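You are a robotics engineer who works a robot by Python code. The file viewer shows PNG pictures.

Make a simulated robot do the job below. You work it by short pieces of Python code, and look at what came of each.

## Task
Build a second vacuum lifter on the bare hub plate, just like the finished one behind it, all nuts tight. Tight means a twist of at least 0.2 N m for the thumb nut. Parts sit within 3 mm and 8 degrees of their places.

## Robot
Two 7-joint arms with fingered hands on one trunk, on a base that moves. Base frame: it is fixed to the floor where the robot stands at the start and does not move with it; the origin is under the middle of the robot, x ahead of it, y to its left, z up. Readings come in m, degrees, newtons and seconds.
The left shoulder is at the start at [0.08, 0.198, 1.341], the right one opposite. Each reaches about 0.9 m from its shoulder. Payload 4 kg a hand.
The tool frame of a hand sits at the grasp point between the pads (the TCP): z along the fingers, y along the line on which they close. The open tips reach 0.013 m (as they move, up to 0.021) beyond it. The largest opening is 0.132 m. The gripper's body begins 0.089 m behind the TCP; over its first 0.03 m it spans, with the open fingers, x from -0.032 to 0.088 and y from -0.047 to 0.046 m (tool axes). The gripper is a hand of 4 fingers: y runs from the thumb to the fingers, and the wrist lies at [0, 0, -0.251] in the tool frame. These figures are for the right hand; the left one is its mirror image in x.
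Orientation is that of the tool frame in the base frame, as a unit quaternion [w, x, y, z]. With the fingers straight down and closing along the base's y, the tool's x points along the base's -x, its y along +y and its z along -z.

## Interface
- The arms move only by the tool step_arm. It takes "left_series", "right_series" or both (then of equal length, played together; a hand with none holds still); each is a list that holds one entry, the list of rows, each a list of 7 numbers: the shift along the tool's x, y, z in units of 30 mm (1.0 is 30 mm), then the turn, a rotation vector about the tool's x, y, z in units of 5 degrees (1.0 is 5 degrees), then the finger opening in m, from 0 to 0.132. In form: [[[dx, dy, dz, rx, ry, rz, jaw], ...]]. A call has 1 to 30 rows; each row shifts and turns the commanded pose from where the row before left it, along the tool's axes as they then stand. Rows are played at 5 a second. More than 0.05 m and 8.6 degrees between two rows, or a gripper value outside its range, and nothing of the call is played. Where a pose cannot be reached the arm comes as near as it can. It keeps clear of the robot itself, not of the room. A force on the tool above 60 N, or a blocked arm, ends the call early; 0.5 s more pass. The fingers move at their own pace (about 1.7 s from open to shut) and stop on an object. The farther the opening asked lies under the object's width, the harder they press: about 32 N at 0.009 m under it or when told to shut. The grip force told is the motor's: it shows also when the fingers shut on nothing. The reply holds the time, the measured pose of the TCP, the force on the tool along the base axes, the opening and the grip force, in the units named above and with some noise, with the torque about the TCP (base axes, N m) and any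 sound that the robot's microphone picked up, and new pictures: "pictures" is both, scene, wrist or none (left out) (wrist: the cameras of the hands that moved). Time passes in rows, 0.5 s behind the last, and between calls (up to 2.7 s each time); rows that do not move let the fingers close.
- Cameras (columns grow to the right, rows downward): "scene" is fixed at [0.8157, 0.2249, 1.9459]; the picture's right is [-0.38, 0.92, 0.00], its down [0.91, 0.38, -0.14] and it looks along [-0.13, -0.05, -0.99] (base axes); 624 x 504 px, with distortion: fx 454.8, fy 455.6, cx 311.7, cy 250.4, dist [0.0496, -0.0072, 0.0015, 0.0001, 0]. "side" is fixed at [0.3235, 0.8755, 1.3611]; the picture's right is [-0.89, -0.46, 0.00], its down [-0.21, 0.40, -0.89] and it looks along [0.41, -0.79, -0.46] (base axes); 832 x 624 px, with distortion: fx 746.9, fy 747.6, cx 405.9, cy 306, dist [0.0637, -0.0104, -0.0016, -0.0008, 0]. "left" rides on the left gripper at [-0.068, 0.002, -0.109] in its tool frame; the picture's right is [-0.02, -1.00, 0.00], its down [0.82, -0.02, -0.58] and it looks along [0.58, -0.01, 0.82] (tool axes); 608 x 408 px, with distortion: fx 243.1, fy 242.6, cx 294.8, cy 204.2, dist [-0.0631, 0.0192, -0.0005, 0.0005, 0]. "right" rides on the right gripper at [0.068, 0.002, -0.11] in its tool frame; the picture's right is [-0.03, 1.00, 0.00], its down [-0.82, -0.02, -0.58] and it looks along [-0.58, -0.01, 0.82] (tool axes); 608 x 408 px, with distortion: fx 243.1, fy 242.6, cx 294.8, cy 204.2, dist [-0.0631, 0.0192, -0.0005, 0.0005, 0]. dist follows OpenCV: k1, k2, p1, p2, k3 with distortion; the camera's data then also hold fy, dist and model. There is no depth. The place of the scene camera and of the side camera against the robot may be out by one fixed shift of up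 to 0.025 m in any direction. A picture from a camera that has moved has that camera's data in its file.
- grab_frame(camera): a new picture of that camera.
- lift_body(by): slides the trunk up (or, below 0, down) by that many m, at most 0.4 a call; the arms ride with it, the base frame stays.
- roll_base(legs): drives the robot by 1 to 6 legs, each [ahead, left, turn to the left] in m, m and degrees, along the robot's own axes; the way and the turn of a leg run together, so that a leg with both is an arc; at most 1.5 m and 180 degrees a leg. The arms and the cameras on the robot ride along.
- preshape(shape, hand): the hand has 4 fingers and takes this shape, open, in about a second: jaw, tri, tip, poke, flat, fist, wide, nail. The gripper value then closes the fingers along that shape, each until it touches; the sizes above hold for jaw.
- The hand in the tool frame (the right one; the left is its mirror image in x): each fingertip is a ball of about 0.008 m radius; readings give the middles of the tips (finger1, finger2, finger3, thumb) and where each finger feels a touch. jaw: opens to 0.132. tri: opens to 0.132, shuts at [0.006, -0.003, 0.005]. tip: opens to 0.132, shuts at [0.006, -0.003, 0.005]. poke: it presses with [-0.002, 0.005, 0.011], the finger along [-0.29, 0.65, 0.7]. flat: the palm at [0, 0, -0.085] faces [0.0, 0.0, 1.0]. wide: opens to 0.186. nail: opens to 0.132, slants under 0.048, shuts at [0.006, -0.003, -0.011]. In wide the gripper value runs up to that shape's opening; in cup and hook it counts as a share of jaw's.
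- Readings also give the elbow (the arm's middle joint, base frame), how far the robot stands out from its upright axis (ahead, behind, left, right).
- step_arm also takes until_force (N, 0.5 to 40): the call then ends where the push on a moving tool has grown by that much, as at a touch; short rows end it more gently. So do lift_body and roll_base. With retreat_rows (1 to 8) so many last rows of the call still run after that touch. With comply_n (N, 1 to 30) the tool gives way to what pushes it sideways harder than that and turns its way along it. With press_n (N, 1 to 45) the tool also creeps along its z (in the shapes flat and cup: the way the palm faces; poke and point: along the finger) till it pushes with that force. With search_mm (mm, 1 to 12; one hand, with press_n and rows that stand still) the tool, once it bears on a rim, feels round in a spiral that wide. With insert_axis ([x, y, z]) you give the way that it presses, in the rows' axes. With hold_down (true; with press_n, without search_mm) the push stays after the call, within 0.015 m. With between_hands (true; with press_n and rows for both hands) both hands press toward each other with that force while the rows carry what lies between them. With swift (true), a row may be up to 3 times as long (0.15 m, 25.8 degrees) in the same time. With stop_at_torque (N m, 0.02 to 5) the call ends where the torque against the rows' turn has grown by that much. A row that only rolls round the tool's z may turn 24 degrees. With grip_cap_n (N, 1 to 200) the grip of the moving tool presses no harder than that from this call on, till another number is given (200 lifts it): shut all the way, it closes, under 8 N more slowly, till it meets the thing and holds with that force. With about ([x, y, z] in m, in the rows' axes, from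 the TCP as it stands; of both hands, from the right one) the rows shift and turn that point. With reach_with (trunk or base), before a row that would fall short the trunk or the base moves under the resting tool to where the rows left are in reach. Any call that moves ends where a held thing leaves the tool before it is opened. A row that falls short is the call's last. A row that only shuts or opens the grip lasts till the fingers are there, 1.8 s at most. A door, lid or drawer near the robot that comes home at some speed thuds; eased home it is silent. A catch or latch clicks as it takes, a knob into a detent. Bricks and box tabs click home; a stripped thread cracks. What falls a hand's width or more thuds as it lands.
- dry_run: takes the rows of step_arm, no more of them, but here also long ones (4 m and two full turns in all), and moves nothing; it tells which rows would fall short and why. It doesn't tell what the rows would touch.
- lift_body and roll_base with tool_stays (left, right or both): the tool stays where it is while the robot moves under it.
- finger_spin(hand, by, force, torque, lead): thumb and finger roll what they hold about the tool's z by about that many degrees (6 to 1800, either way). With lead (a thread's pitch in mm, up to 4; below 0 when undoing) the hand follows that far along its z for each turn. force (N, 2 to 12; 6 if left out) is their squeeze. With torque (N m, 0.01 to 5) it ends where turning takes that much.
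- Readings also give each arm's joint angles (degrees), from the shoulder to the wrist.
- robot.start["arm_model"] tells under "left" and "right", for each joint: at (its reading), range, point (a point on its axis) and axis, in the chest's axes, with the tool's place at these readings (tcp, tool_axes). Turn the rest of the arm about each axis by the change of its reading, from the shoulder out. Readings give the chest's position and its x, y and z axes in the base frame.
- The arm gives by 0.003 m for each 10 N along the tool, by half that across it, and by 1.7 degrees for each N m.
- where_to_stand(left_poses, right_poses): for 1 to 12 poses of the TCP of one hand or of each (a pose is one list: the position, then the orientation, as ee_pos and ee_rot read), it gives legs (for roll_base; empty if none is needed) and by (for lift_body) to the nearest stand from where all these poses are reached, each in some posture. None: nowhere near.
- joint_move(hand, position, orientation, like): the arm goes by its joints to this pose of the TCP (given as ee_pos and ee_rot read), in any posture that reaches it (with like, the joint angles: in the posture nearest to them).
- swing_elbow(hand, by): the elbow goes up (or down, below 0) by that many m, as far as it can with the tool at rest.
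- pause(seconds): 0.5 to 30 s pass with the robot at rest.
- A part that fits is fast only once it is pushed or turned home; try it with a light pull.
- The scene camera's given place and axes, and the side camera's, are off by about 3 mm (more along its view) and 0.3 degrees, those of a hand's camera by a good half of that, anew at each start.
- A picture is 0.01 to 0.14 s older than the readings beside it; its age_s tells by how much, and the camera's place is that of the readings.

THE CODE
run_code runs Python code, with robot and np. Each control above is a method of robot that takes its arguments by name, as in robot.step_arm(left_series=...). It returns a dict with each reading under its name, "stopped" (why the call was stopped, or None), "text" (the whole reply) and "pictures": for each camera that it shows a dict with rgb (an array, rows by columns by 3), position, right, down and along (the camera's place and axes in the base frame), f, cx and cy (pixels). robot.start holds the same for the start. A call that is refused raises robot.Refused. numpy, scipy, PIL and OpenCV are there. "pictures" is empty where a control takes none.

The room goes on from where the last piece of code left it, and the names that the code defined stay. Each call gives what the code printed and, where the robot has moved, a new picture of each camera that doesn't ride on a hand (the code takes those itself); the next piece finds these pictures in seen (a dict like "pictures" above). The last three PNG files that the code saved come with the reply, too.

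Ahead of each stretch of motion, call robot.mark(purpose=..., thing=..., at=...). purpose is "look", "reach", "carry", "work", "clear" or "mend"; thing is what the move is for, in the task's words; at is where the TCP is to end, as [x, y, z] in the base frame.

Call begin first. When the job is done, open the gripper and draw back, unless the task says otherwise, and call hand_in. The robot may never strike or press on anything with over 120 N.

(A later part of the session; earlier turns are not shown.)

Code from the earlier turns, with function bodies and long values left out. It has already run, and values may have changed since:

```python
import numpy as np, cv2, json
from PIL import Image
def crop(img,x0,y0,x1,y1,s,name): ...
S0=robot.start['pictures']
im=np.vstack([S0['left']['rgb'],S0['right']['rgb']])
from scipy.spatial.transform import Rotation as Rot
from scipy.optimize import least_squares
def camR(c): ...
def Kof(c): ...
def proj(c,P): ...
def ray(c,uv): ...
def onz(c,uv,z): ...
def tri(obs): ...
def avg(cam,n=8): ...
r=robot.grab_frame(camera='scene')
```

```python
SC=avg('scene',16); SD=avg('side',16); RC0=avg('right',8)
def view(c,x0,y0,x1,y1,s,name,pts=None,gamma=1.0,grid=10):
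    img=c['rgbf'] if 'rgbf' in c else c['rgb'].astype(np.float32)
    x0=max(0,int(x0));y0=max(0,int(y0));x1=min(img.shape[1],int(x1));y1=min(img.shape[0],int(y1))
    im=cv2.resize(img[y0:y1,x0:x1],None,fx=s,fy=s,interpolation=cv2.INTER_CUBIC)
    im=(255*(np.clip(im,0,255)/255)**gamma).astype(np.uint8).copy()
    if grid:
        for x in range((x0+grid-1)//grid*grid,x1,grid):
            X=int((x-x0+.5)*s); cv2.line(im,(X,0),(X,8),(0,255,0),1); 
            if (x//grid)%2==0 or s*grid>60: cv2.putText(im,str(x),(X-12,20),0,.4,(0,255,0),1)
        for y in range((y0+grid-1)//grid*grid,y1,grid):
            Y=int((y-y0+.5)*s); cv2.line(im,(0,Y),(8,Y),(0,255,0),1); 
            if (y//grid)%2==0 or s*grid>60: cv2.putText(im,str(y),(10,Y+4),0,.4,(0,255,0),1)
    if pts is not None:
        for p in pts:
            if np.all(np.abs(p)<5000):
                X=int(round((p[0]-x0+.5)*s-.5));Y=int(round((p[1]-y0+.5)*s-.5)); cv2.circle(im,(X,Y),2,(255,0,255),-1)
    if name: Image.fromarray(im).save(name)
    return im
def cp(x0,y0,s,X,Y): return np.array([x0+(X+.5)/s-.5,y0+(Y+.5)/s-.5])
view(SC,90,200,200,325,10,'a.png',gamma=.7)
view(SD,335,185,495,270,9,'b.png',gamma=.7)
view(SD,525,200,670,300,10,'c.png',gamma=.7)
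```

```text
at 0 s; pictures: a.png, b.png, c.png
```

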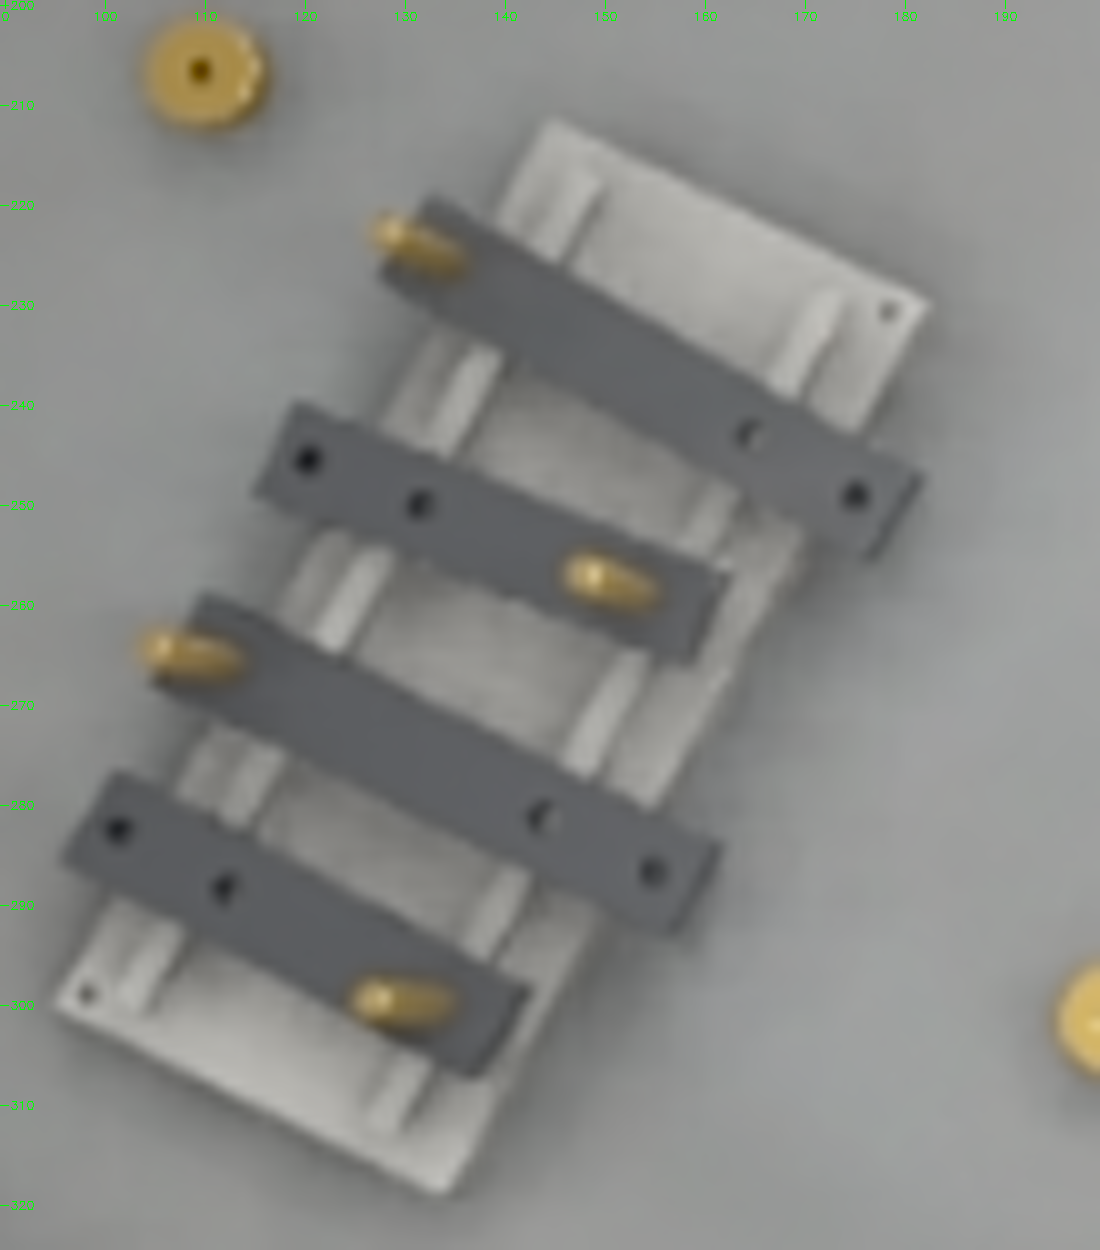

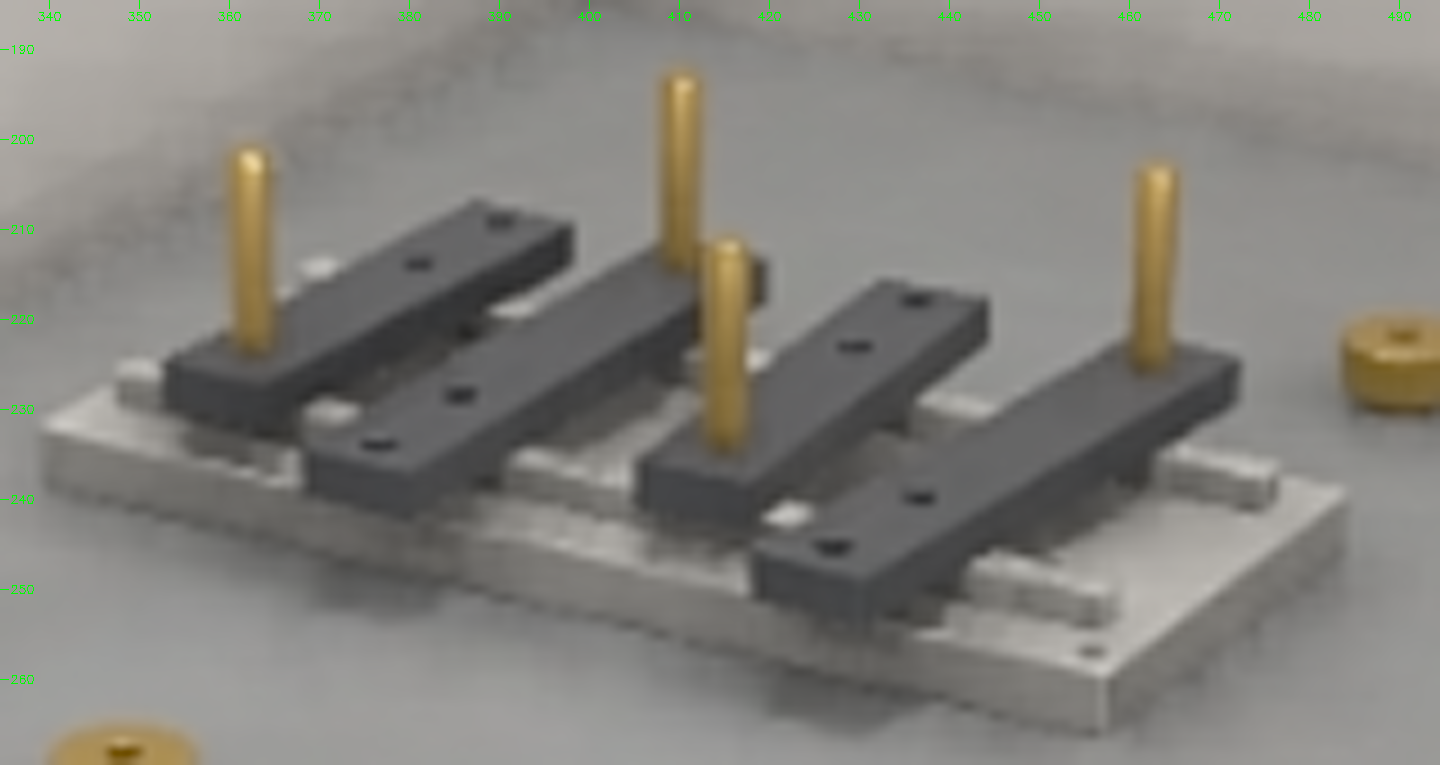

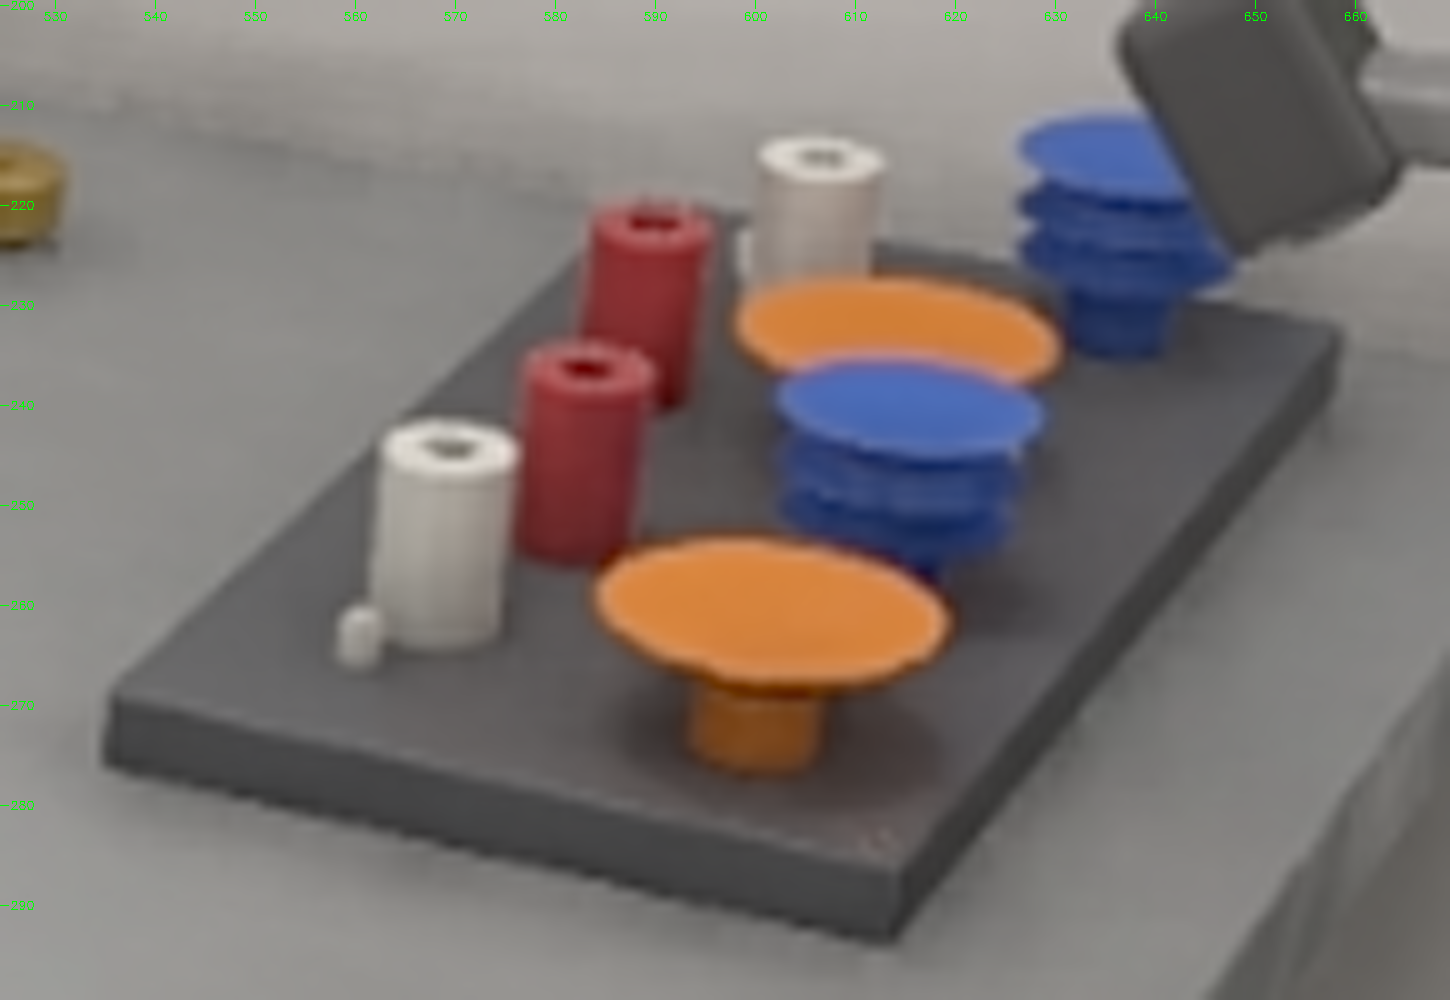

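```python
np.set_printoptions(precision=4,suppress=True,linewidth=160)
A=lambda X,Y:cp(90,200,10,X,Y); B=lambda X,Y:cp(335,185,9,X,Y)
F={}
F['a1_h0']=(A(855,495),B(833,546));F['a1_h1']=(A(752,434),B(919,497));F['a1_p']=(A(392,233),B(1158,170))
F['a2_h0']=(A(308,459),B(916,300));F['a2_h1']=(A(420,504),B(855,346));F['a2_p']=(A(590,574),B(729,243))
F['a3_h0']=(A(653,871),B(378,444));F['a3_h1']=(A(543,817),B(460,395));F['a3_p']=(A(160,648),B(682,78))
F['a4_h0']=(A(118,829),B(500,221));F['a4_h1']=(A(224,888),B(418,264));F['a4_p']=(A(375,999),B(251,155))
F['rack_s']=(A(888,311),B(1092,651))
A=lambda X,Y:cp(245,160,9,X,Y); B=lambda X,Y:cp(400,295,7,X,Y)
F['hub_s1']=(A(331,480),B(589,258));F['hub_s2']=(A(779,391),B(741,609))
F['hub_c1']=(A(97,314),B(820,117));F['hub_c2']=(A(170,168),B(1034,166));F['hub_c3']=(A(622,106),B(1189,496));F['hub_c4']=(A(781,182),B(1090,632))
F['hub_c5']=(A(1024,564),B(466,820));F['hub_c6']=(A(953,711),B(216,738));F['hub_c7']=(A(492,776),B(160,362));F['hub_c8']=(A(330,694),B(284,247))
A=lambda X,Y:cp(365,215,9,X,Y); B=lambda X,Y:cp(200,400,5,X,Y)
F['blk_w']=(A(168,748),B(467,126));F['blk_m']=(A(273,829),B(338,198));F['blk_b']=(A(378,913),B(200,274))
F['nut4']=(A(709,847),B(158,639));F['sil']=(A(360,224),B(1084,224));F['gauge']=(A(554,321),B(929,416));F['fit']=(A(750,419),B(755,624));F['ft_s']=(A(846,390),B(787,858))
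A=lambda X,Y:cp(70,70,5,X,Y); B=lambda X,Y:cp(525,200,10,X,Y)
F['w1']=(A(552,425),B(450,447));F['r1']=(A(480,372),B(587,368));F['r2']=(A(338,332),B(652,222));F['w2']=(A(267,264),B(822,157))
F['o1']=(A(649,342),B(772,610));F['b1']=(A(521,276),B(910,405));F['o2']=(A(408,266),B(898,335));F['b2']=(A(277,157),B(1135,155))
B=lambda X,Y:cp(330,170,4,X,Y)
F['nut1']=(A(133,558),B(778,184));F['nut2']=(A(199,685),B(644,207));F['nut3']=(A(657,1158),B(74,393))
A=lambda X,Y:cp(190,280,6,X,Y); B=lambda X,Y:cp(60,150,5,X,Y)
F['m_nR']=(A(374,399),B(1007,470));F['m_nN']=(A(660,369),B(948,732));F['m_nL']=(A(817,622),B(519,709));F['m_nF']=(A(522,659),B(617,432))
F['m_bR']=(A(176,234),B(1256,247));F['m_bL']=(A(1074,685),B(276,695));F['m_oN']=(A(743,198),B(1160,775));F['m_oF']=(A(466,782),B(498,178))
F['m_g']=(A(607,483),B(808,513));F['m_sil']=(A(521,434),B(905,453));F['m_fit']=(A(692,530),B(704,572));F['m_s2']=(A(744,507),B(718,811))
P0={}
for k,(a,b) in F.items():
    P,e=tri([(SC,a),(SD,b)]);P0[k]=P;print(k,P,e)
```

```text
a1_h0 [ 0.8002 -0.1216  0.9056] [array([0.1, 1. ]), array([ 1.4, -0.3])]
a1_h1 [ 0.7964 -0.1492  0.9057] [array([0.1, 1. ]), array([ 1.4, -0.3])]
a1_p [ 0.7861 -0.2281  0.9443] [array([0.1, 0.8]), array([ 1. , -0.2])]
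a2_h0 [ 0.8401 -0.2398  0.9058] [array([0.1, 0.9]), array([ 1.2, -0.2])]
a2_h1 [ 0.8397 -0.212   0.9058] [array([0.1, 0.9]), array([ 1.2, -0.2])]
a2_p [ 0.8384 -0.1548  0.9449] [array([0.1, 0.8]), array([ 1. , -0.2])]
a3_h0 [ 0.8956 -0.1271  0.9055] [array([0.2, 1. ]), array([ 1.4, -0.2])]
a3_h1 [ 0.8939 -0.1551  0.9057] [array([0.2, 1. ]), array([ 1.3, -0.2])]
a3_p [ 0.8886 -0.234   0.9445] [array([0.1, 0.7]), array([ 0.9, -0.2])]
a4_h0 [ 0.9324 -0.2416  0.906 ] [array([0.2, 1. ]), array([ 1.2, -0.2])]
a4_h1 [ 0.9356 -0.2141  0.9054] [array([0.2, 1. ]), array([ 1.3, -0.2])]
a4_p [ 0.9399 -0.1575  0.9442] [array([0.1, 0.7]), array([ 1. , -0.1])]
rack_s [ 0.7573 -0.1391  0.8873] [array([0.1, 0.9]), array([ 1.4, -0.3])]
hub_s1 [0.625  0.0678 0.8868] [array([0.1, 1. ]), array([ 1.8, -0.4])]
hub_s2 [0.5573 0.1679 0.8867] [array([0.1, 1. ]), array([ 2. , -0.4])]
hub_c1 [ 0.6071 -0.0075  0.886 ] [array([0.1, 0.9]), array([ 1.5, -0.3])]
hub_c2 [ 0.5631 -0.0054  0.8869] [array([0. , 0.9]), array([ 1.5, -0.4])]
hub_c3 [0.5015 0.0996 0.8874] [array([0., 1.]), array([ 1.9, -0.5])]
hub_c4 [0.5042 0.1467 0.886 ] [array([0., 1.]), array([ 2. , -0.4])]
hub_c5 [0.5748 0.2448 0.8863] [array([0.1, 0.6]), array([ 1.3, -0.2])]
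hub_c6 [0.6188 0.2424 0.8865] [array([0.1, 0.8]), array([ 1.7, -0.3])]
hub_c7 [0.6807 0.1373 0.8851] [array([0.1, 0.8]), array([ 1.5, -0.2])]
hub_c8 [0.6776 0.09   0.8866] [array([0.1, 1. ]), array([ 1.8, -0.3])]
blk_w [0.7191 0.3628 0.897 ] [array([0.3, 0.9]), array([ 2.1, -0.2])]
blk_m [0.7279 0.3948 0.8971] [array([0.3, 1. ]), array([ 2.3, -0.2])]
blk_b [0.7372 0.4267 0.8971] [array([0.3, 0.9]), array([ 2.3, -0.2])]
nut4 [0.6884 0.5004 0.8868] [array([0.4, 1. ]), array([ 2.7, -0.3])]
sil [0.579  0.3568 0.9172] [array([0.1, 0.9]), array([ 2. , -0.3])]
gauge [0.5822 0.4121 0.9109] [array([0.2, 1. ]), array([ 2.5, -0.4])]
fit [0.5856 0.4675 0.9066] [array([0.2, 0.9]), array([ 2.5, -0.4])]
ft_s [0.5647 0.4925 0.8864] [array([0.3, 1. ]), array([ 2.9, -0.4])]
w1 [ 0.5934 -0.201   0.9172] [array([0.1, 0.9]), array([ 1.3, -0.4])]
r1 [ 0.5833 -0.2423  0.9176] [array([0.1, 1. ]), array([ 1.4, -0.4])]
r2 [ 0.5914 -0.311   0.9178] [array([0.1, 1. ]), array([ 1.4, -0.4])]
w2 [ 0.5742 -0.3555  0.9175] [array([0.1, 1.1]), array([ 1.4, -0.5])]
o1 [ 0.5369 -0.1792  0.9095] [array([0. , 0.9]), array([ 1.3, -0.4])]
b1 [ 0.5334 -0.2435  0.9199] [array([0. , 0.8]), array([ 1.2, -0.4])]
o2 [ 0.5471 -0.299   0.9097] [array([0. , 0.9]), array([ 1.3, -0.4])]
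b2 [ 0.5259 -0.3718  0.9206] [array([0.1, 1.2]), array([ 1.6, -0.6])]
nut1 [ 0.7234 -0.3668  0.8882] [array([0.1, 1. ]), array([ 1.2, -0.3])]
nut2 [ 0.7667 -0.3117  0.888 ] [array([0.1, 0.9]), array([ 1.1, -0.3])]
nut3 [ 0.8868 -0.0212  0.888 ] [array([0.2, 0.9]), array([ 1.4, -0.2])]
m_nR [0.9243 0.1358 0.978 ] [array([0.2, 0.8]), array([ 1.3, -0.1])]
m_nN [0.8789 0.2235 0.9485] [array([0.2, 0.8]), array([ 1.5, -0.1])]
m_nL [0.9343 0.3062 0.9779] [array([0.3, 0.9]), array([1.7, 0. ])]
m_nF [0.9792 0.218  1.0074] [array([0.3, 1. ]), array([1.7, 0. ])]
m_bR [0.895  0.0568 1.0212] [array([0.1, 0.6]), array([ 0.8, -0.1])]
m_bL [0.915  0.3874 1.0204] [array([0.4, 0.9]), array([1.9, 0.1])]
m_oN [0.8118 0.2278 0.9543] [array([0.2, 0.8]), array([ 1.5, -0.1])]
m_oF [1.008  0.2166 1.0687] [array([0.3, 0.8]), array([1.3, 0.1])]
m_g [0.9172 0.2216 0.999 ] [array([0.2, 0.8]), array([ 1.4, -0. ])]
m_sil [0.913  0.1886 1.0039] [array([0.2, 0.8]), array([ 1.4, -0. ])]
m_fit [0.9211 0.2546 0.9952] [array([0.3, 1.1]), array([ 1.9, -0. ])]
m_s2 [0.9125 0.2702 0.9399] [array([0.3, 0.9]), array([ 1.7, -0. ])]
at 0 s; pictures: none, as the robot has not moved
```

```python
AM=robot.start['arm_model']
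def fk(h,q):
    m=AM[h]; R=np.eye(3); t=np.zeros(3); pts=[]
    for i in range(7):
        ax=np.array(m['axis'][i]);ax=ax/np.linalg.norm(ax);p=np.array(m['point'][i])
        pts.append(R@p+t)
        Ri=Rot.from_rotvec(ax*np.radians(q[i]-m['at'][i])).as_matrix()
        t=R@(p-Ri@p)+t; R=R@Ri
    T=np.array(m['tool_axes']).T
    return R@np.array(m['tcp'])+t, R@T, np.array(pts)
def Rdown(yaw): return Rot.from_euler('z',yaw,degrees=True).as_matrix()@np.diag([-1.,1,-1])
def ik(h,p,R,q0=None,chest=(0,0,1.3406)):
    m=AM[h]; lo,hi=np.array(m['range']).T
    q0=np.clip(np.array(m['at'] if q0 is None else q0,float),lo+.1,hi-.1)
    def f(q):
        pp,RR,_=fk(h,q); return np.r_[(pp+chest-p)*1000,np.degrees(Rot.from_matrix(RR@R.T).as_rotvec())*3,(q-q0)*0.002]
    s=least_squares(f,q0,bounds=(lo,hi)); return s.x,np.linalg.norm(s.fun[:6])
for cz in (1.43,1.34,1.24):
    print('chest z',cz)
    q=None
    for d in (0.15,0.18,0.21,0.24,0.27,0.35,0.5,0.55,0.58,0.6,0.62,0.64):
        out=[]
        for z in (0.89,0.99):
            q,e=ik('right',np.array([0.079+d,-0.1976,z]),Rdown(0),chest=np.array([0,0,cz])); out.append((np.round(q),round(e,1)))
        print(d,*out)
print('table corners',onz(SC,[(127,75),(506,252),(5,288),(410,490)],0.875))
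print('wall foot', onz(RC0,[(218,95),(206,5)],0.0),'legs',onz(RC0,[(230,98),(452,106),(478,98)],0.0))
```

```text
chest z 1.43
0.15 (array([ -0., -66.,  54., 100., 146., 106.,  56.]), np.float64(0.0)) (array([ -0., -66.,  54., 118., 130., 135.,  40.]), np.float64(0.0))
0.18 (array([ -0., -61.,  56.,  95., 145., 109.,  55.]), np.float64(0.0)) (array([ -0., -64.,  62., 109., 129., 136.,  39.]), np.float64(0.0))
0.21 (array([ -0., -55.,  57.,  90., 143., 112.,  53.]), np.float64(0.0)) (array([ -0., -59.,  65., 102., 127., 139.,  37.]), np.float64(0.0))
0.24 (array([ -0., -49.,  58.,  85., 142., 114.,  52.]), np.float64(0.0)) (array([ -0., -54.,  67.,  95., 126., 140.,  36.]), np.float64(0.0))
0.27 (array([ -0., -43.,  58.,  79., 142., 116.,  52.]), np.float64(0.0)) (array([ -0., -48.,  69.,  88., 125., 141.,  35.]), np.float64(0.0))
0.35 (array([ -0., -25.,  55.,  65., 141., 117.,  51.]), np.float64(0.0)) (array([ -0., -29.,  67.,  71., 125., 141.,  35.]), np.float64(0.0))
0.5 (array([ -0.,  16.,  33.,  40., 146., 108.,  56.]), np.float64(0.0)) (array([ -0.,  12.,  46.,  46., 133., 130.,  43.]), np.float64(0.0))
0.55 (array([ -0.,  36.,  17.,  30., 150.,  99.,  60.]), np.float64(0.0)) (array([ -0.,  28.,  33.,  37., 138., 122.,  48.]), np.float64(0.0))
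0.58 (array([ -0.,  63., -12.,  19., 156.,  83.,  66.]), np.float64(0.6)) (array([ -0.,  40.,  23.,  32., 142., 115.,  52.]), np.float64(0.0))
0.6 (array([ -0.,  64., -12.,  19., 157.,  80.,  67.]), np.float64(11.5)) (array([ -0.,  50.,  13.,  27., 145., 109.,  55.]), np.float64(0.0))
0.62 (array([ -0.,  64., -12.,  19., 158.,  76.,  69.]), np.float64(22.7)) (array([ -0.,  73., -12.,  19., 151.,  95.,  61.]), np.float64(0.7))
0.64 (array([ -0.,  64., -12.,  19., 160.,  73.,  70.]), np.float64(34.1)) (array([ -0.,  73., -12.,  19., 153.,  92.,  63.]), np.float64(11.9))
chest z 1.34
0.15 (array([ -0., -66.,  53., 117., 132., 132.,  42.]), np.float64(0.0)) (array([ -0., -66.,  56., 132., 106., 164.,  16.]), np.float64(14.9))
0.18 (array([ -0., -64.,  61., 108., 131., 133.,  41.]), np.float64(0.0)) (array([ -0., -66.,  68., 120., 106., 164.,  16.]), np.float64(12.7))
0.21 (array([ -0., -59.,  64., 102., 129., 136.,  39.]), np.float64(0.0)) (array([ -0., -66.,  80., 106., 106., 164.,  16.]), np.float64(6.6))
0.24 (array([ -0., -53.,  66.,  95., 128., 137.,  38.]), np.float64(0.0)) (array([ -0., -66.,  91.,  92., 109., 160.,  19.]), np.float64(0.0))
0.27 (array([ -0., -47.,  67.,  88., 127., 138.,  37.]), np.float64(0.0)) (array([ -0., -59.,  93.,  82., 109., 160.,  19.]), np.float64(0.0))
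0.35 (array([ -0., -29.,  66.,  71., 127., 139.,  37.]), np.float64(0.0)) (array([ -0., -35.,  90.,  62., 110., 160.,  20.]), np.float64(0.0))
0.5 (array([ -0.,  12.,  45.,  46., 134., 128.,  44.]), np.float64(0.0)) (array([ -0.,  13.,  57.,  45., 117., 151.,  27.]), np.float64(0.0))
0.55 (array([ -0.,  28.,  32.,  37., 139., 120.,  49.]), np.float64(0.0)) (array([ -0.,  29.,  42.,  39., 125., 142.,  35.]), np.float64(0.0))
0.58 (array([ -0.,  40.,  21.,  31., 143., 113.,  53.]), np.float64(0.0)) (array([ -0.,  39.,  32.,  35., 130., 135.,  40.]), np.float64(0.0))
0.6 (array([ -0.,  51.,  11.,  26., 146., 107.,  56.]), np.float64(0.0)) (array([ -0.,  47.,  24.,  31., 134., 129.,  44.]), np.float64(0.0))
0.62 (array([ -0.,  72., -12.,  19., 152.,  94.,  62.]), np.float64(2.4)) (array([ -0.,  58.,  14.,  27., 138., 122.,  48.]), np.float64(0.0))
0.64 (array([ -0.,  72., -12.,  19., 154.,  90.,  64.]), np.float64(13.6)) (array([ -0.,  81., -12.,  19., 146., 107.,  56.]), np.float64(0.3))
chest z 1.24
0.15 (array([ -0., -66.,  56., 132., 106., 164.,  16.]), np.float64(14.9)) (array([  0., -66.,  54., 147., 106., 164.,  16.]), np.float64(65.7))
0.18 (array([ -0., -66.,  68., 120., 106., 164.,  16.]), np.float64(12.7)) (array([  0., -66.,  61., 141., 106., 164.,  16.]), np.float64(63.3))
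0.21 (array([ -0., -66.,  80., 106., 106., 164.,  16.]), np.float64(6.6)) (array([  0., -66.,  74., 127., 106., 164.,  16.]), np.float64(59.7))
0.24 (array([ -0., -66.,  91.,  92., 109., 160.,  19.]), np.float64(0.0)) (array([  0., -66.,  91., 107., 106., 164.,  16.]), np.float64(51.6))
0.27 (array([ -0., -59.,  93.,  82., 109., 160.,  19.]), np.float64(0.0)) (array([ -0., -66.,  95., 102., 106., 164.,  16.]), np.float64(43.4))
0.35 (array([ -0., -35.,  90.,  62., 110., 160.,  20.]), np.float64(0.0)) (array([ -0., -41.,  95.,  77., 106., 164.,  16.]), np.float64(43.2))
0.5 (array([ -0.,  13.,  57.,  45., 117., 151.,  27.]), np.float64(0.0)) (array([ -0.,  17.,  78.,  23., 106., 164.,  16.]), np.float64(0.0))
0.55 (array([ -0.,  29.,  42.,  39., 125., 142.,  35.]), np.float64(0.0)) (array([ -0.,  34.,  54.,  29., 108., 162.,  18.]), np.float64(0.0))
0.58 (array([ -0.,  39.,  32.,  35., 130., 135.,  40.]), np.float64(0.0)) (array([ -0.,  45.,  40.,  30., 114., 155.,  24.]), np.float64(0.0))
0.6 (array([ -0.,  47.,  24.,  31., 134., 129.,  44.]), np.float64(0.0)) (array([ -0.,  53.,  30.,  30., 119., 149.,  29.]), np.float64(0.0))
0.62 (array([ -0.,  58.,  14.,  27., 138., 122.,  48.]), np.float64(0.0)) (array([ -0.,  62.,  20.,  27., 126., 141.,  36.]), np.float64(0.0))
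0.64 (array([ -0.,  81., -12.,  19., 146., 107.,  56.]), np.float64(0.3)) (array([ -0.,  76.,   4.,  23., 133., 129.,  43.]), np.float64(0.0))
table corners [[ 0.4471 -0.4242  0.875 ]
 [ 0.5043  0.5912  0.875 ]
 [ 1.0277 -0.4521  0.875 ]
 [ 1.0804  0.567   0.875 ]]
wall foot [[ 0.4959 -0.4612  0.    ]
 [ 0.189  -0.4461  0.    ]] legs [[ 0.51   -0.4119  0.    ]
 [ 0.56    0.5543  0.    ]
 [ 0.5268  0.6589  0.    ]]
at 0 s; pictures: none, as the robot has not moved
```

```python
ks=['w1','r1','o1','b1','hub_s2','hub_c1','hub_c2','hub_c5','hub_c4','blk_w','blk_m','nut2']
view(RC0,170,215,300,345,9,'a.png',pts=proj(RC0,[P0[k] for k in ks]))
view(RC0,480,215,608,345,9,'b.png',pts=proj(RC0,[P0[k] for k in ks]))
def q2R(q): return Rot.from_quat([q[1],q[2],q[3],q[0]]).as_matrix()
def tips(r,h): return np.array(r[h+'_ee_pos'])+np.array(r[h+'_fingertips'])@q2R(r[h+'_ee_rot']).T
tp=np.vstack([tips(robot.start,'left'),tips(robot.start,'right')])
a=view(SD,620,170,832,420,4,None,pts=proj(SD,tp)); b=view(SC,190,0,430,140,4,None,pts=proj(SC,tp))
im=np.zeros((1560,960,3),np.uint8); im[:1000,:848]=a; im[1000:]=b; Image.fromarray(im).save('c.png')
```

```text
at 0 s; pictures: a.png, b.png, c.png
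```

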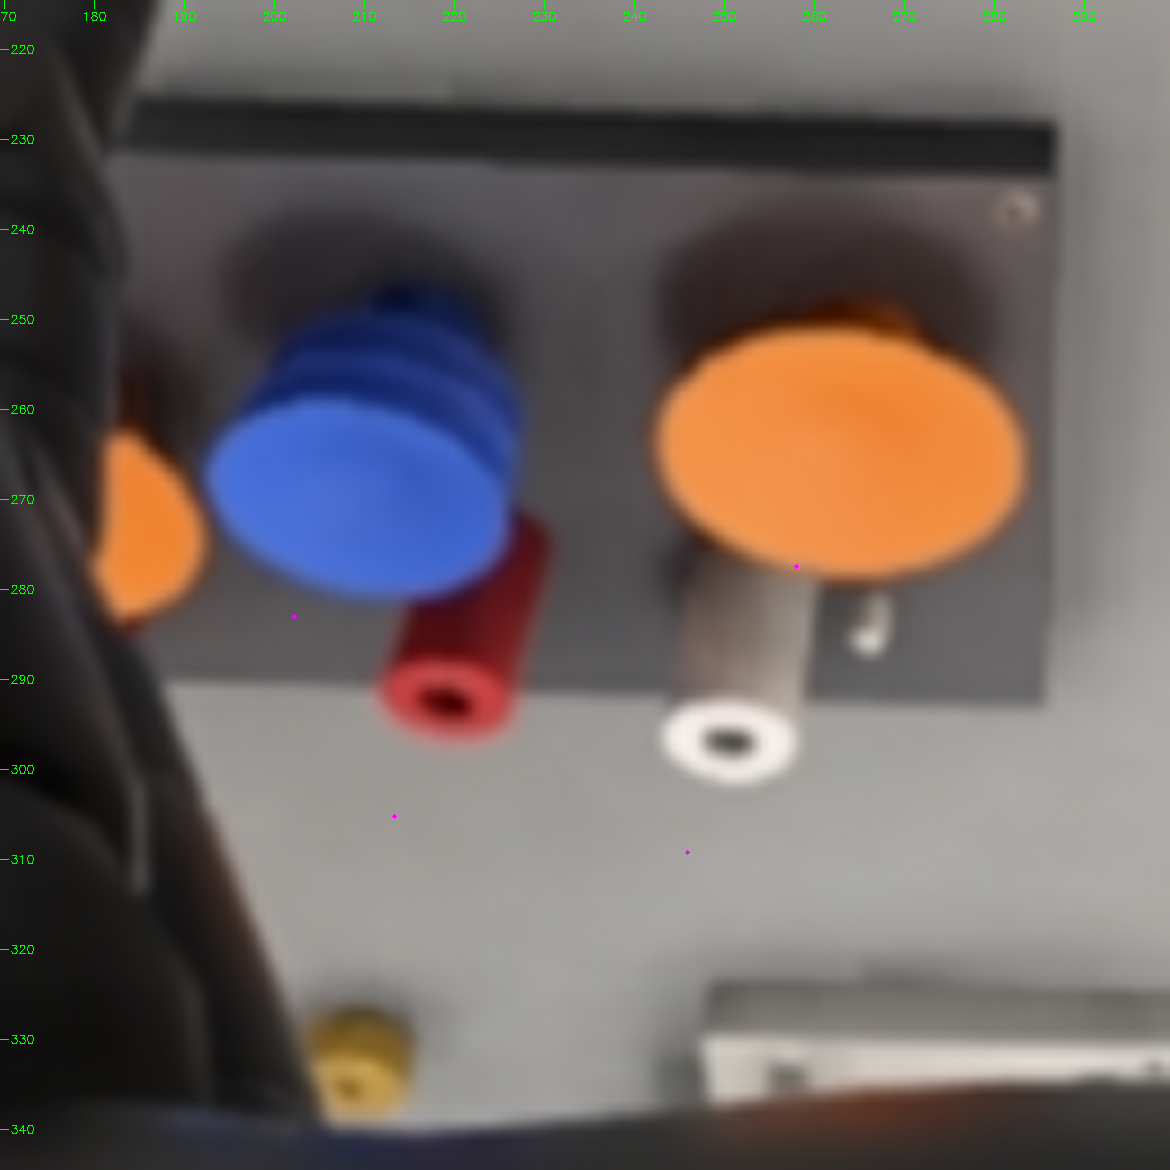

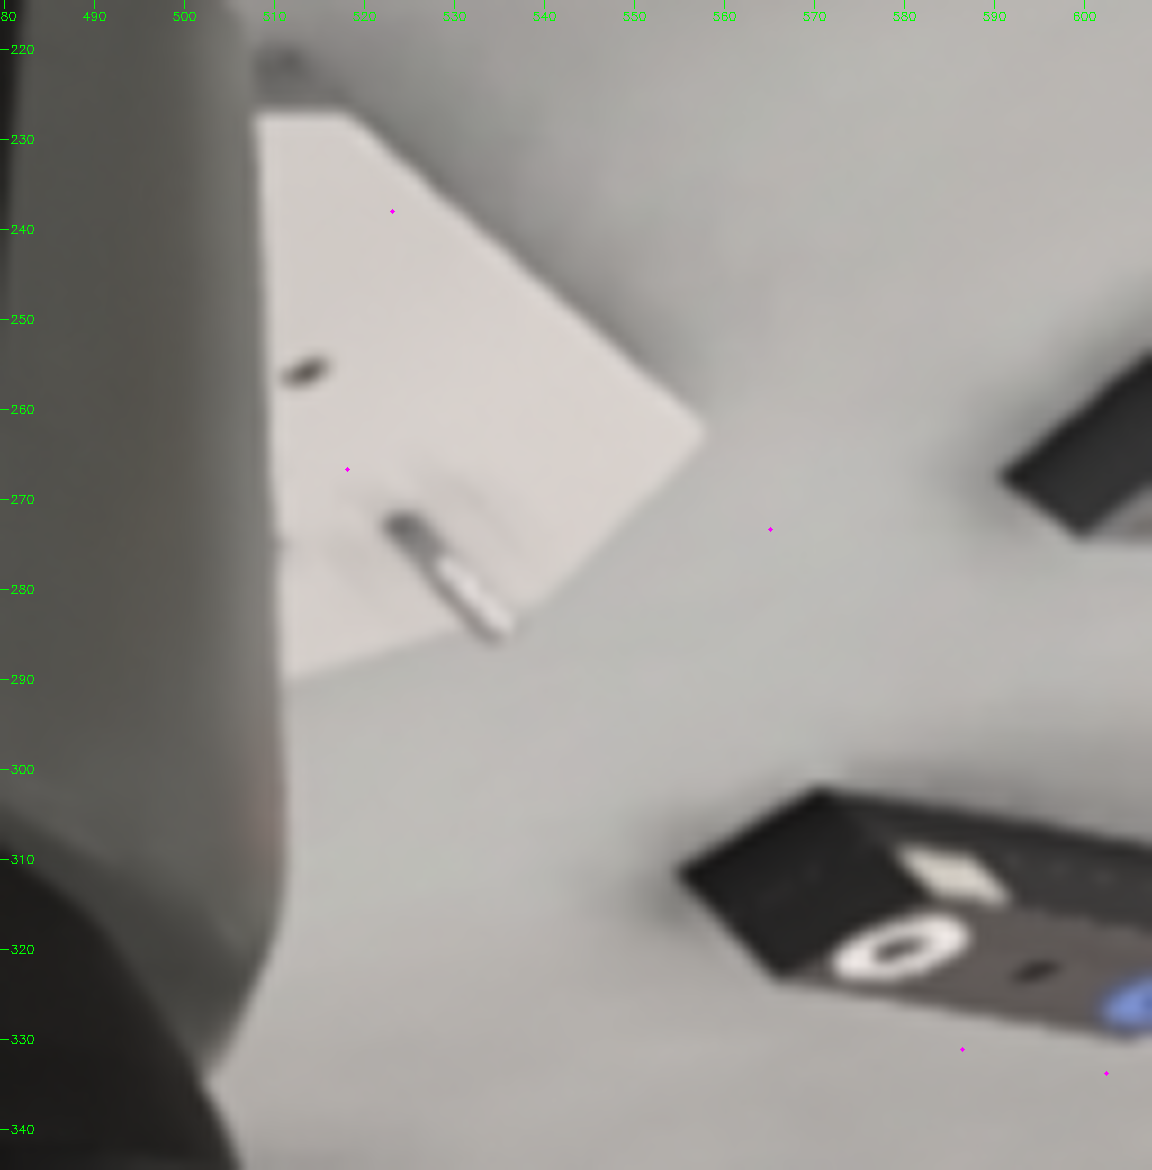

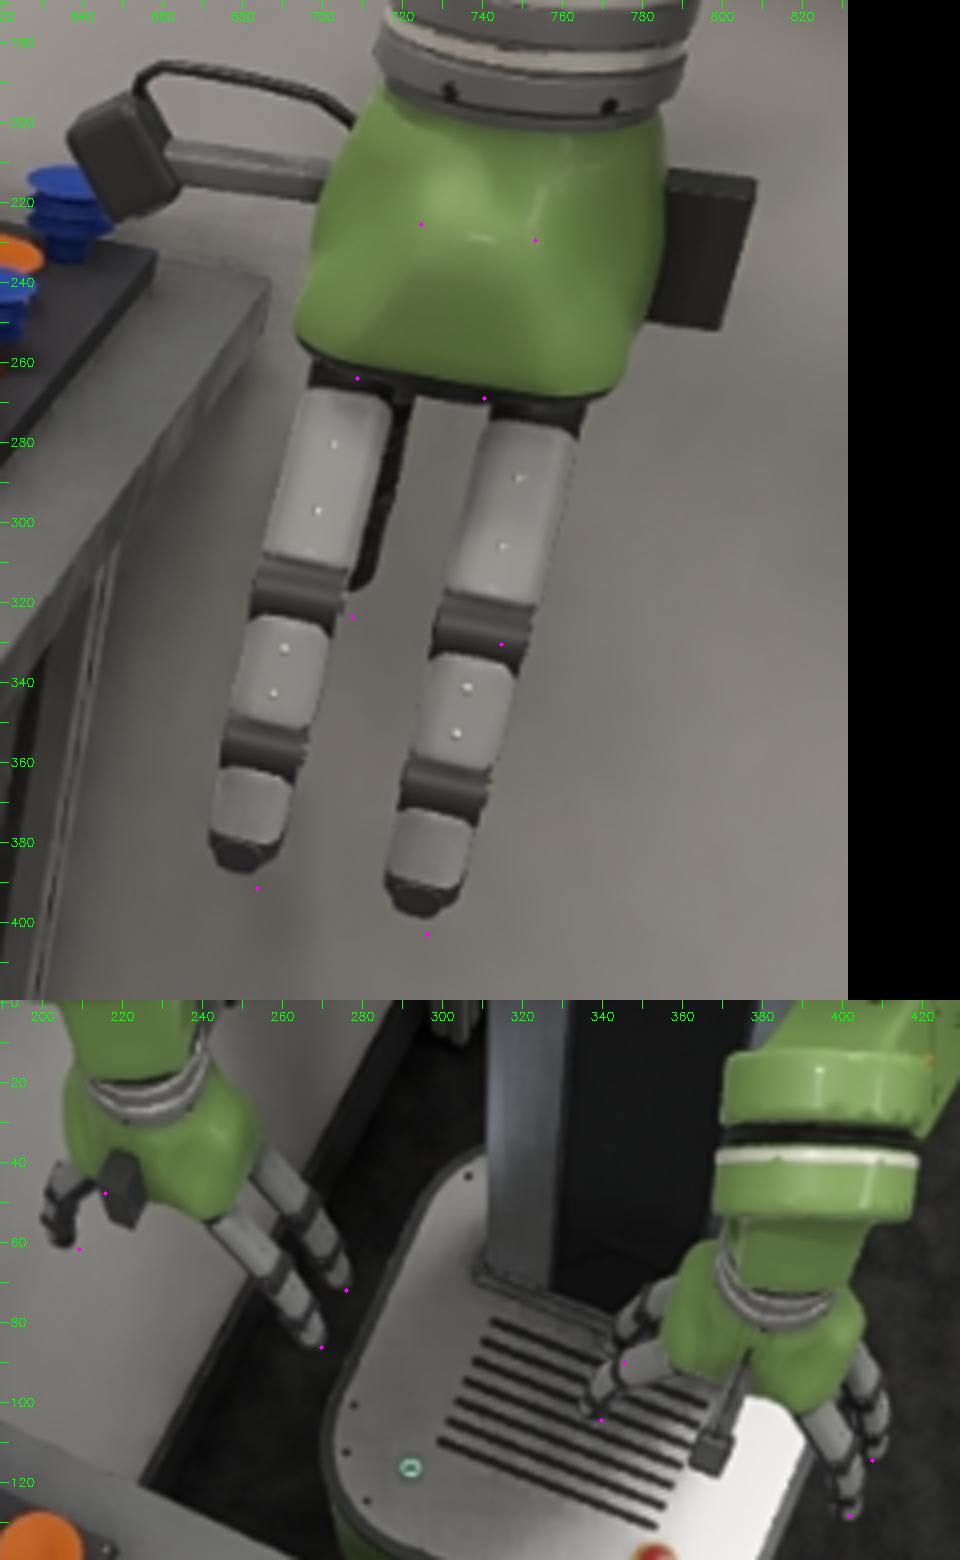

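```python
OBS=[]  # (camkey, camdict, pointname, uv, sigma)
for k,(a,b) in F.items():
    sg=0.8 if (k[:2] in('o1','o2','b1','b2','m_') or k.endswith('_p') or k.startswith('hub_c')) else 0.25
    OBS+= [('scene',SC,k,a,sg),('side',SD,k,b,sg)]
A=lambda X,Y:cp(170,215,9,X,Y); B=lambda X,Y:cp(480,215,9,X,Y)
for k,uv,sg in [('w1',A(729,741),.3),('r1',A(446,700),.3),('o1',A(840,455),1),('b1',A(358,501),1),('nut2',A(347,1088),.4),('hub_s2',B(305,372),.3),('hub_c4',B(347,113),.7),('hub_c5',B(708,432),.7),('blk_w',B(899,948),.3),('blk_m',B(1036,971),.3)]:
    OBS.append(('right',RC0,k,uv,sg))
KNOWN={f'tip{i}':tp[i] for i in range(8)}
print(tp)
A=lambda X,Y:cp(620,170,4,X,Y); B=lambda X,Y:cp(190,0,4,X,Y-1000)
OBS+=[('side',SD,'tip0',A(243,843),1.5),('side',SD,'tip1',A(424,888),1.5)]
OBS+=[('scene',SC,'tip0',B(848,1506),1.),('scene',SC,'tip1',B(875,1448),1.),('scene',SC,'tip3',B(592,1407),1.),('scene',SC,'tip4',B(340,1278),1.),('scene',SC,'tip5',B(314,1336),1.),('scene',SC,'tip6',B(63,1237),1.)]
CK=['scene','side','right','left']
CAL=np.zeros(3+6*4)
def corr(c,key,cal=None):
    cal=CAL if cal is None else cal
    i=CK.index(key); d=cal[3+6*i:9+6*i]; R=camR(c); o=dict(c)
    o['position']=c['position']+d[:3]@R+(cal[:3] if i<2 else 0)
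    R2=Rot.from_rotvec(d[3:]).as_matrix()@R
    o['right'],o['down'],o['along']=R2
    return o
def bundle(OBS,P,verbose=True):
    global CAL
    names=sorted({o[2] for o in OBS if o[2] not in KNOWN}); idx={n:i for i,n in enumerate(names)}
    groups={}
    for o in OBS: groups.setdefault(id(o[1]),[]).append(o)
    G=list(groups.values()); hg=[i for i,g in enumerate(G) if g[0][0] in('right','left')]
    sig=np.r_[[.015]*3,[.002,.002,.004]+[np.radians(.25)]*3,[.002,.002,.004]+[np.radians(.25)]*3,[.0012]*3+[np.radians(.15)]*3,[.0012]*3+[np.radians(.15)]*3]
    sgp=np.array([.0002]*3+[np.radians(.06)]*3)
    x0=np.r_[CAL,np.zeros(6*len(hg)),np.ravel([P[n] for n in names])]; nb=27+6*len(hg)
    def f(x,det=False):
        pts=x[nb:].reshape(-1,3); res=[x[:27]/sig,x[27:nb]/np.tile(sgp,len(hg))]; D=[]
        for gi,g in enumerate(G):
            cal=x[:27]
            if gi in hg:
                cal=cal.copy(); i=CK.index(g[0][0]); j=hg.index(gi); cal[3+6*i:9+6*i]+=x[27+6*j:33+6*j]
            c=corr(g[0][1],g[0][0],cal)
            X=np.array([KNOWN[o[2]] if o[2] in KNOWN else pts[idx[o[2]]] for o in g])
            e=proj(c,X)-np.array([o[3] for o in g]); res.append((e/np.array([o[4] for o in g])[:,None]).ravel())
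            if det: D+=[(o[0],o[2],ee) for o,ee in zip(g,e) if np.abs(ee).max()>2*o[4]]
        return D if det else np.concatenate(res)
    s=least_squares(f,x0,x_scale=1e-3,loss='soft_l1',f_scale=2,max_nfev=40)
    CAL=s.x[:27].copy(); out=dict(P); out.update({n:s.x[nb:].reshape(-1,3)[i] for n,i in idx.items()})
    if verbose:
        print('shift',CAL[:3]); 
        for i,k in enumerate(CK): print(k,CAL[3+6*i:6+6*i]*1000,np.degrees(CAL[6+6*i:9+6*i]))
        print('outliers',f(s.x,True))
    return out
P=bundle(OBS,P0)
for k in P: print(k,P[k])
```

```text
[[ 0.3633  0.2528  0.9821]
 [ 0.3276  0.2529  0.9813]
 [ 0.3273  0.1046  0.9814]
 [ 0.363   0.1049  0.9807]
 [ 0.3482 -0.0561  0.9827]
 [ 0.384  -0.0557  0.9823]
 [ 0.3837 -0.2039  0.9821]
 [ 0.3475 -0.2038  0.9824]]
shift [-0.002  -0.0022 -0.014 ]
scene [ 0.5194 -0.0126  3.8957] [ 0.0689 -0.206  -0.0487]
side [-0.0401 -0.8348  0.7722] [ 0.123  -0.1584  0.1739]
right [-0.6164  0.9974 -1.4758] [ 0.1579  0.036  -0.0508]
left [-0. -0.  0.] [0. 0. 0.]
outliers []
a1_h0 [ 0.795  -0.1192  0.8917]
a1_h1 [ 0.7912 -0.1467  0.8918]
a1_p [ 0.7808 -0.2251  0.9303]
a2_h0 [ 0.8345 -0.2369  0.8917]
a2_h1 [ 0.8342 -0.2092  0.8917]
a2_p [ 0.833  -0.1525  0.9306]
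a3_h0 [ 0.8901 -0.1249  0.8911]
a3_h1 [ 0.8883 -0.1528  0.8914]
a3_p [ 0.8829 -0.2313  0.93  ]
a4_h0 [ 0.9265 -0.2389  0.8915]
a4_h1 [ 0.9298 -0.2116  0.8908]
a4_p [ 0.9341 -0.1555  0.9295]
rack_s [ 0.7522 -0.1364  0.8737]
hub_s1 [0.621  0.0697 0.8738]
hub_s2 [0.5537 0.1693 0.874 ]
hub_c1 [ 0.6029 -0.0052  0.8731]
hub_c2 [ 0.559  -0.003   0.8742]
hub_c3 [0.498  0.1016 0.875 ]
hub_c4 [0.5006 0.1484 0.8735]
hub_c5 [0.5709 0.2451 0.8735]
hub_c6 [0.6147 0.2433 0.8737]
hub_c7 [0.6762 0.1385 0.872 ]
hub_c8 [0.6733 0.0916 0.8734]
blk_w [0.715  0.3629 0.8837]
blk_m [0.7238 0.3947 0.8837]
blk_b [0.7331 0.4265 0.8837]
nut4 [0.6845 0.5    0.8737]
sil [0.5753 0.3572 0.9044]
gauge [0.5787 0.4123 0.8982]
fit [0.582  0.4673 0.8939]
ft_s [0.5613 0.4924 0.874 ]
w1 [ 0.5891 -0.1974  0.9043]
r1 [ 0.5789 -0.2386  0.9043]
r2 [ 0.587  -0.3066  0.9047]
w2 [ 0.57   -0.3508  0.9045]
o1 [ 0.5328 -0.1753  0.8969]
b1 [ 0.5292 -0.2392  0.9072]
o2 [ 0.5429 -0.2946  0.8969]
b2 [ 0.5219 -0.3669  0.9077]
nut1 [ 0.7181 -0.3625  0.8747]
nut2 [ 0.7613 -0.3078  0.8745]
nut3 [ 0.8814 -0.0197  0.8738]
m_nR [0.9192 0.1362 0.9633]
m_nN [0.8741 0.2237 0.9342]
m_nL [0.9296 0.3058 0.9632]
m_nF [0.9743 0.218  0.9924]
m_bR [0.8899 0.0575 1.0064]
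m_bL [0.9105 0.3867 1.0057]
m_oN [0.8072 0.2281 0.9402]
m_oF [1.0031 0.2163 1.0534]
m_g [0.9123 0.2217 0.9843]
m_sil [0.9082 0.1888 0.9892]
m_fit [0.9165 0.2546 0.9806]
m_s2 [0.9076 0.2701 0.9254]
at 0 s; pictures: none, as the robot has not moved
```

```python
sc=corr(SC,'scene'); sd=corr(SD,'side')
B=lambda X,Y:cp(400,295,7,X,Y)
pins={'sR':((849,222),(855,122)),'pR':((789,286),(792,246)),'cR':((702,381),(704,336)),'cL':((622,468),(624,421)),'pL':((521,576),(522,531)),'sL':((446,655),(452,541)),'sF':((367,340),(370,236)),'pF':((507,381),(508,338)),'pN':((821,470),(823,426)),'sN':((975,511),(985,400))}
def hgt(c,xy,uv):
    s=least_squares(lambda z:proj(c,[xy[0],xy[1],z[0]])[0]-uv,[0.9]); return s.x[0]
PB={}
for k,(b,t) in pins.items():
    p=onz(sd,B(*b),0.8737); PB[k]=p; print(k,p,round(hgt(sd,p,B(*t))-0.8737,4))
C=(P['hub_s1']+P['hub_s2'])/2; print(C,np.mean(list(PB.values()),0))
d=PB['sL']-PB['sR'];print(np.linalg.norm(d)/2,np.degrees(np.arctan2(-d[0],d[1])))
d=PB['sF']-PB['sN'];print(np.linalg.norm(d)/2,np.degrees(np.arctan2(d[1],d[0])))
for a,b in (('pL','pR'),('pF','pN'),('cL','cR')): print(np.linalg.norm(PB[a]-PB[b])/2)
for a in ('a1','a2','a3','a4'):
    d=P[a+'_p']-P[a+'_h0']; print(a,np.linalg.norm(P[a+'_h1']-P[a+'_h0']),np.linalg.norm(d[:2]),np.degrees(np.arctan2(d[1],d[0])))
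print(np.linalg.norm(P['m_bL']-P['m_bR'])/2,np.linalg.norm(P['m_oF']-P['m_oN'])/2)
view(SD,120,215,320,320,7,'a.png',gamma=.7)
view(SC,240,325,345,405,12,'b.png',gamma=.7)
view(SD,325,430,440,560,9,'c.png',gamma=.7)
```

```text
sR [0.5831 0.0338 0.8737] 0.0212
pR [0.5845 0.0622 0.8737] 0.0084
cR [0.5863 0.1021 0.8737] 0.0092
cL [0.5879 0.1364 0.8737] 0.0095
pL [0.59   0.1765 0.8737] 0.0088
sL [0.5916 0.2043 0.8737] 0.0219
sF [0.6452 0.1166 0.8737] 0.0215
pF [0.6171 0.1183 0.8737] 0.0088
pN [0.5572 0.1209 0.8737] 0.0088
sN [0.5294 0.1214 0.8737] 0.022
[0.5873 0.1195 0.8739] [0.5872 0.1192 0.8737]
0.08535573816008905 -2.877215533750551
0.05795199571038998 -2.370452247825253
0.057212305475852675
0.029979530702696097
0.017186400184985746
a1 0.02773362841180792 0.1068180115610895 -97.66494599359388
a2 0.027705546407683284 0.08438632230355213 91.012515780516
a3 0.027962886824328178 0.10662367866271859 -93.86547524929874
a4 0.027567793830383738 0.08375699152497604 84.7709602524856
0.16491104676424478 0.11325212955664418
at 0 s; pictures: a.png, b.png, c.png
```

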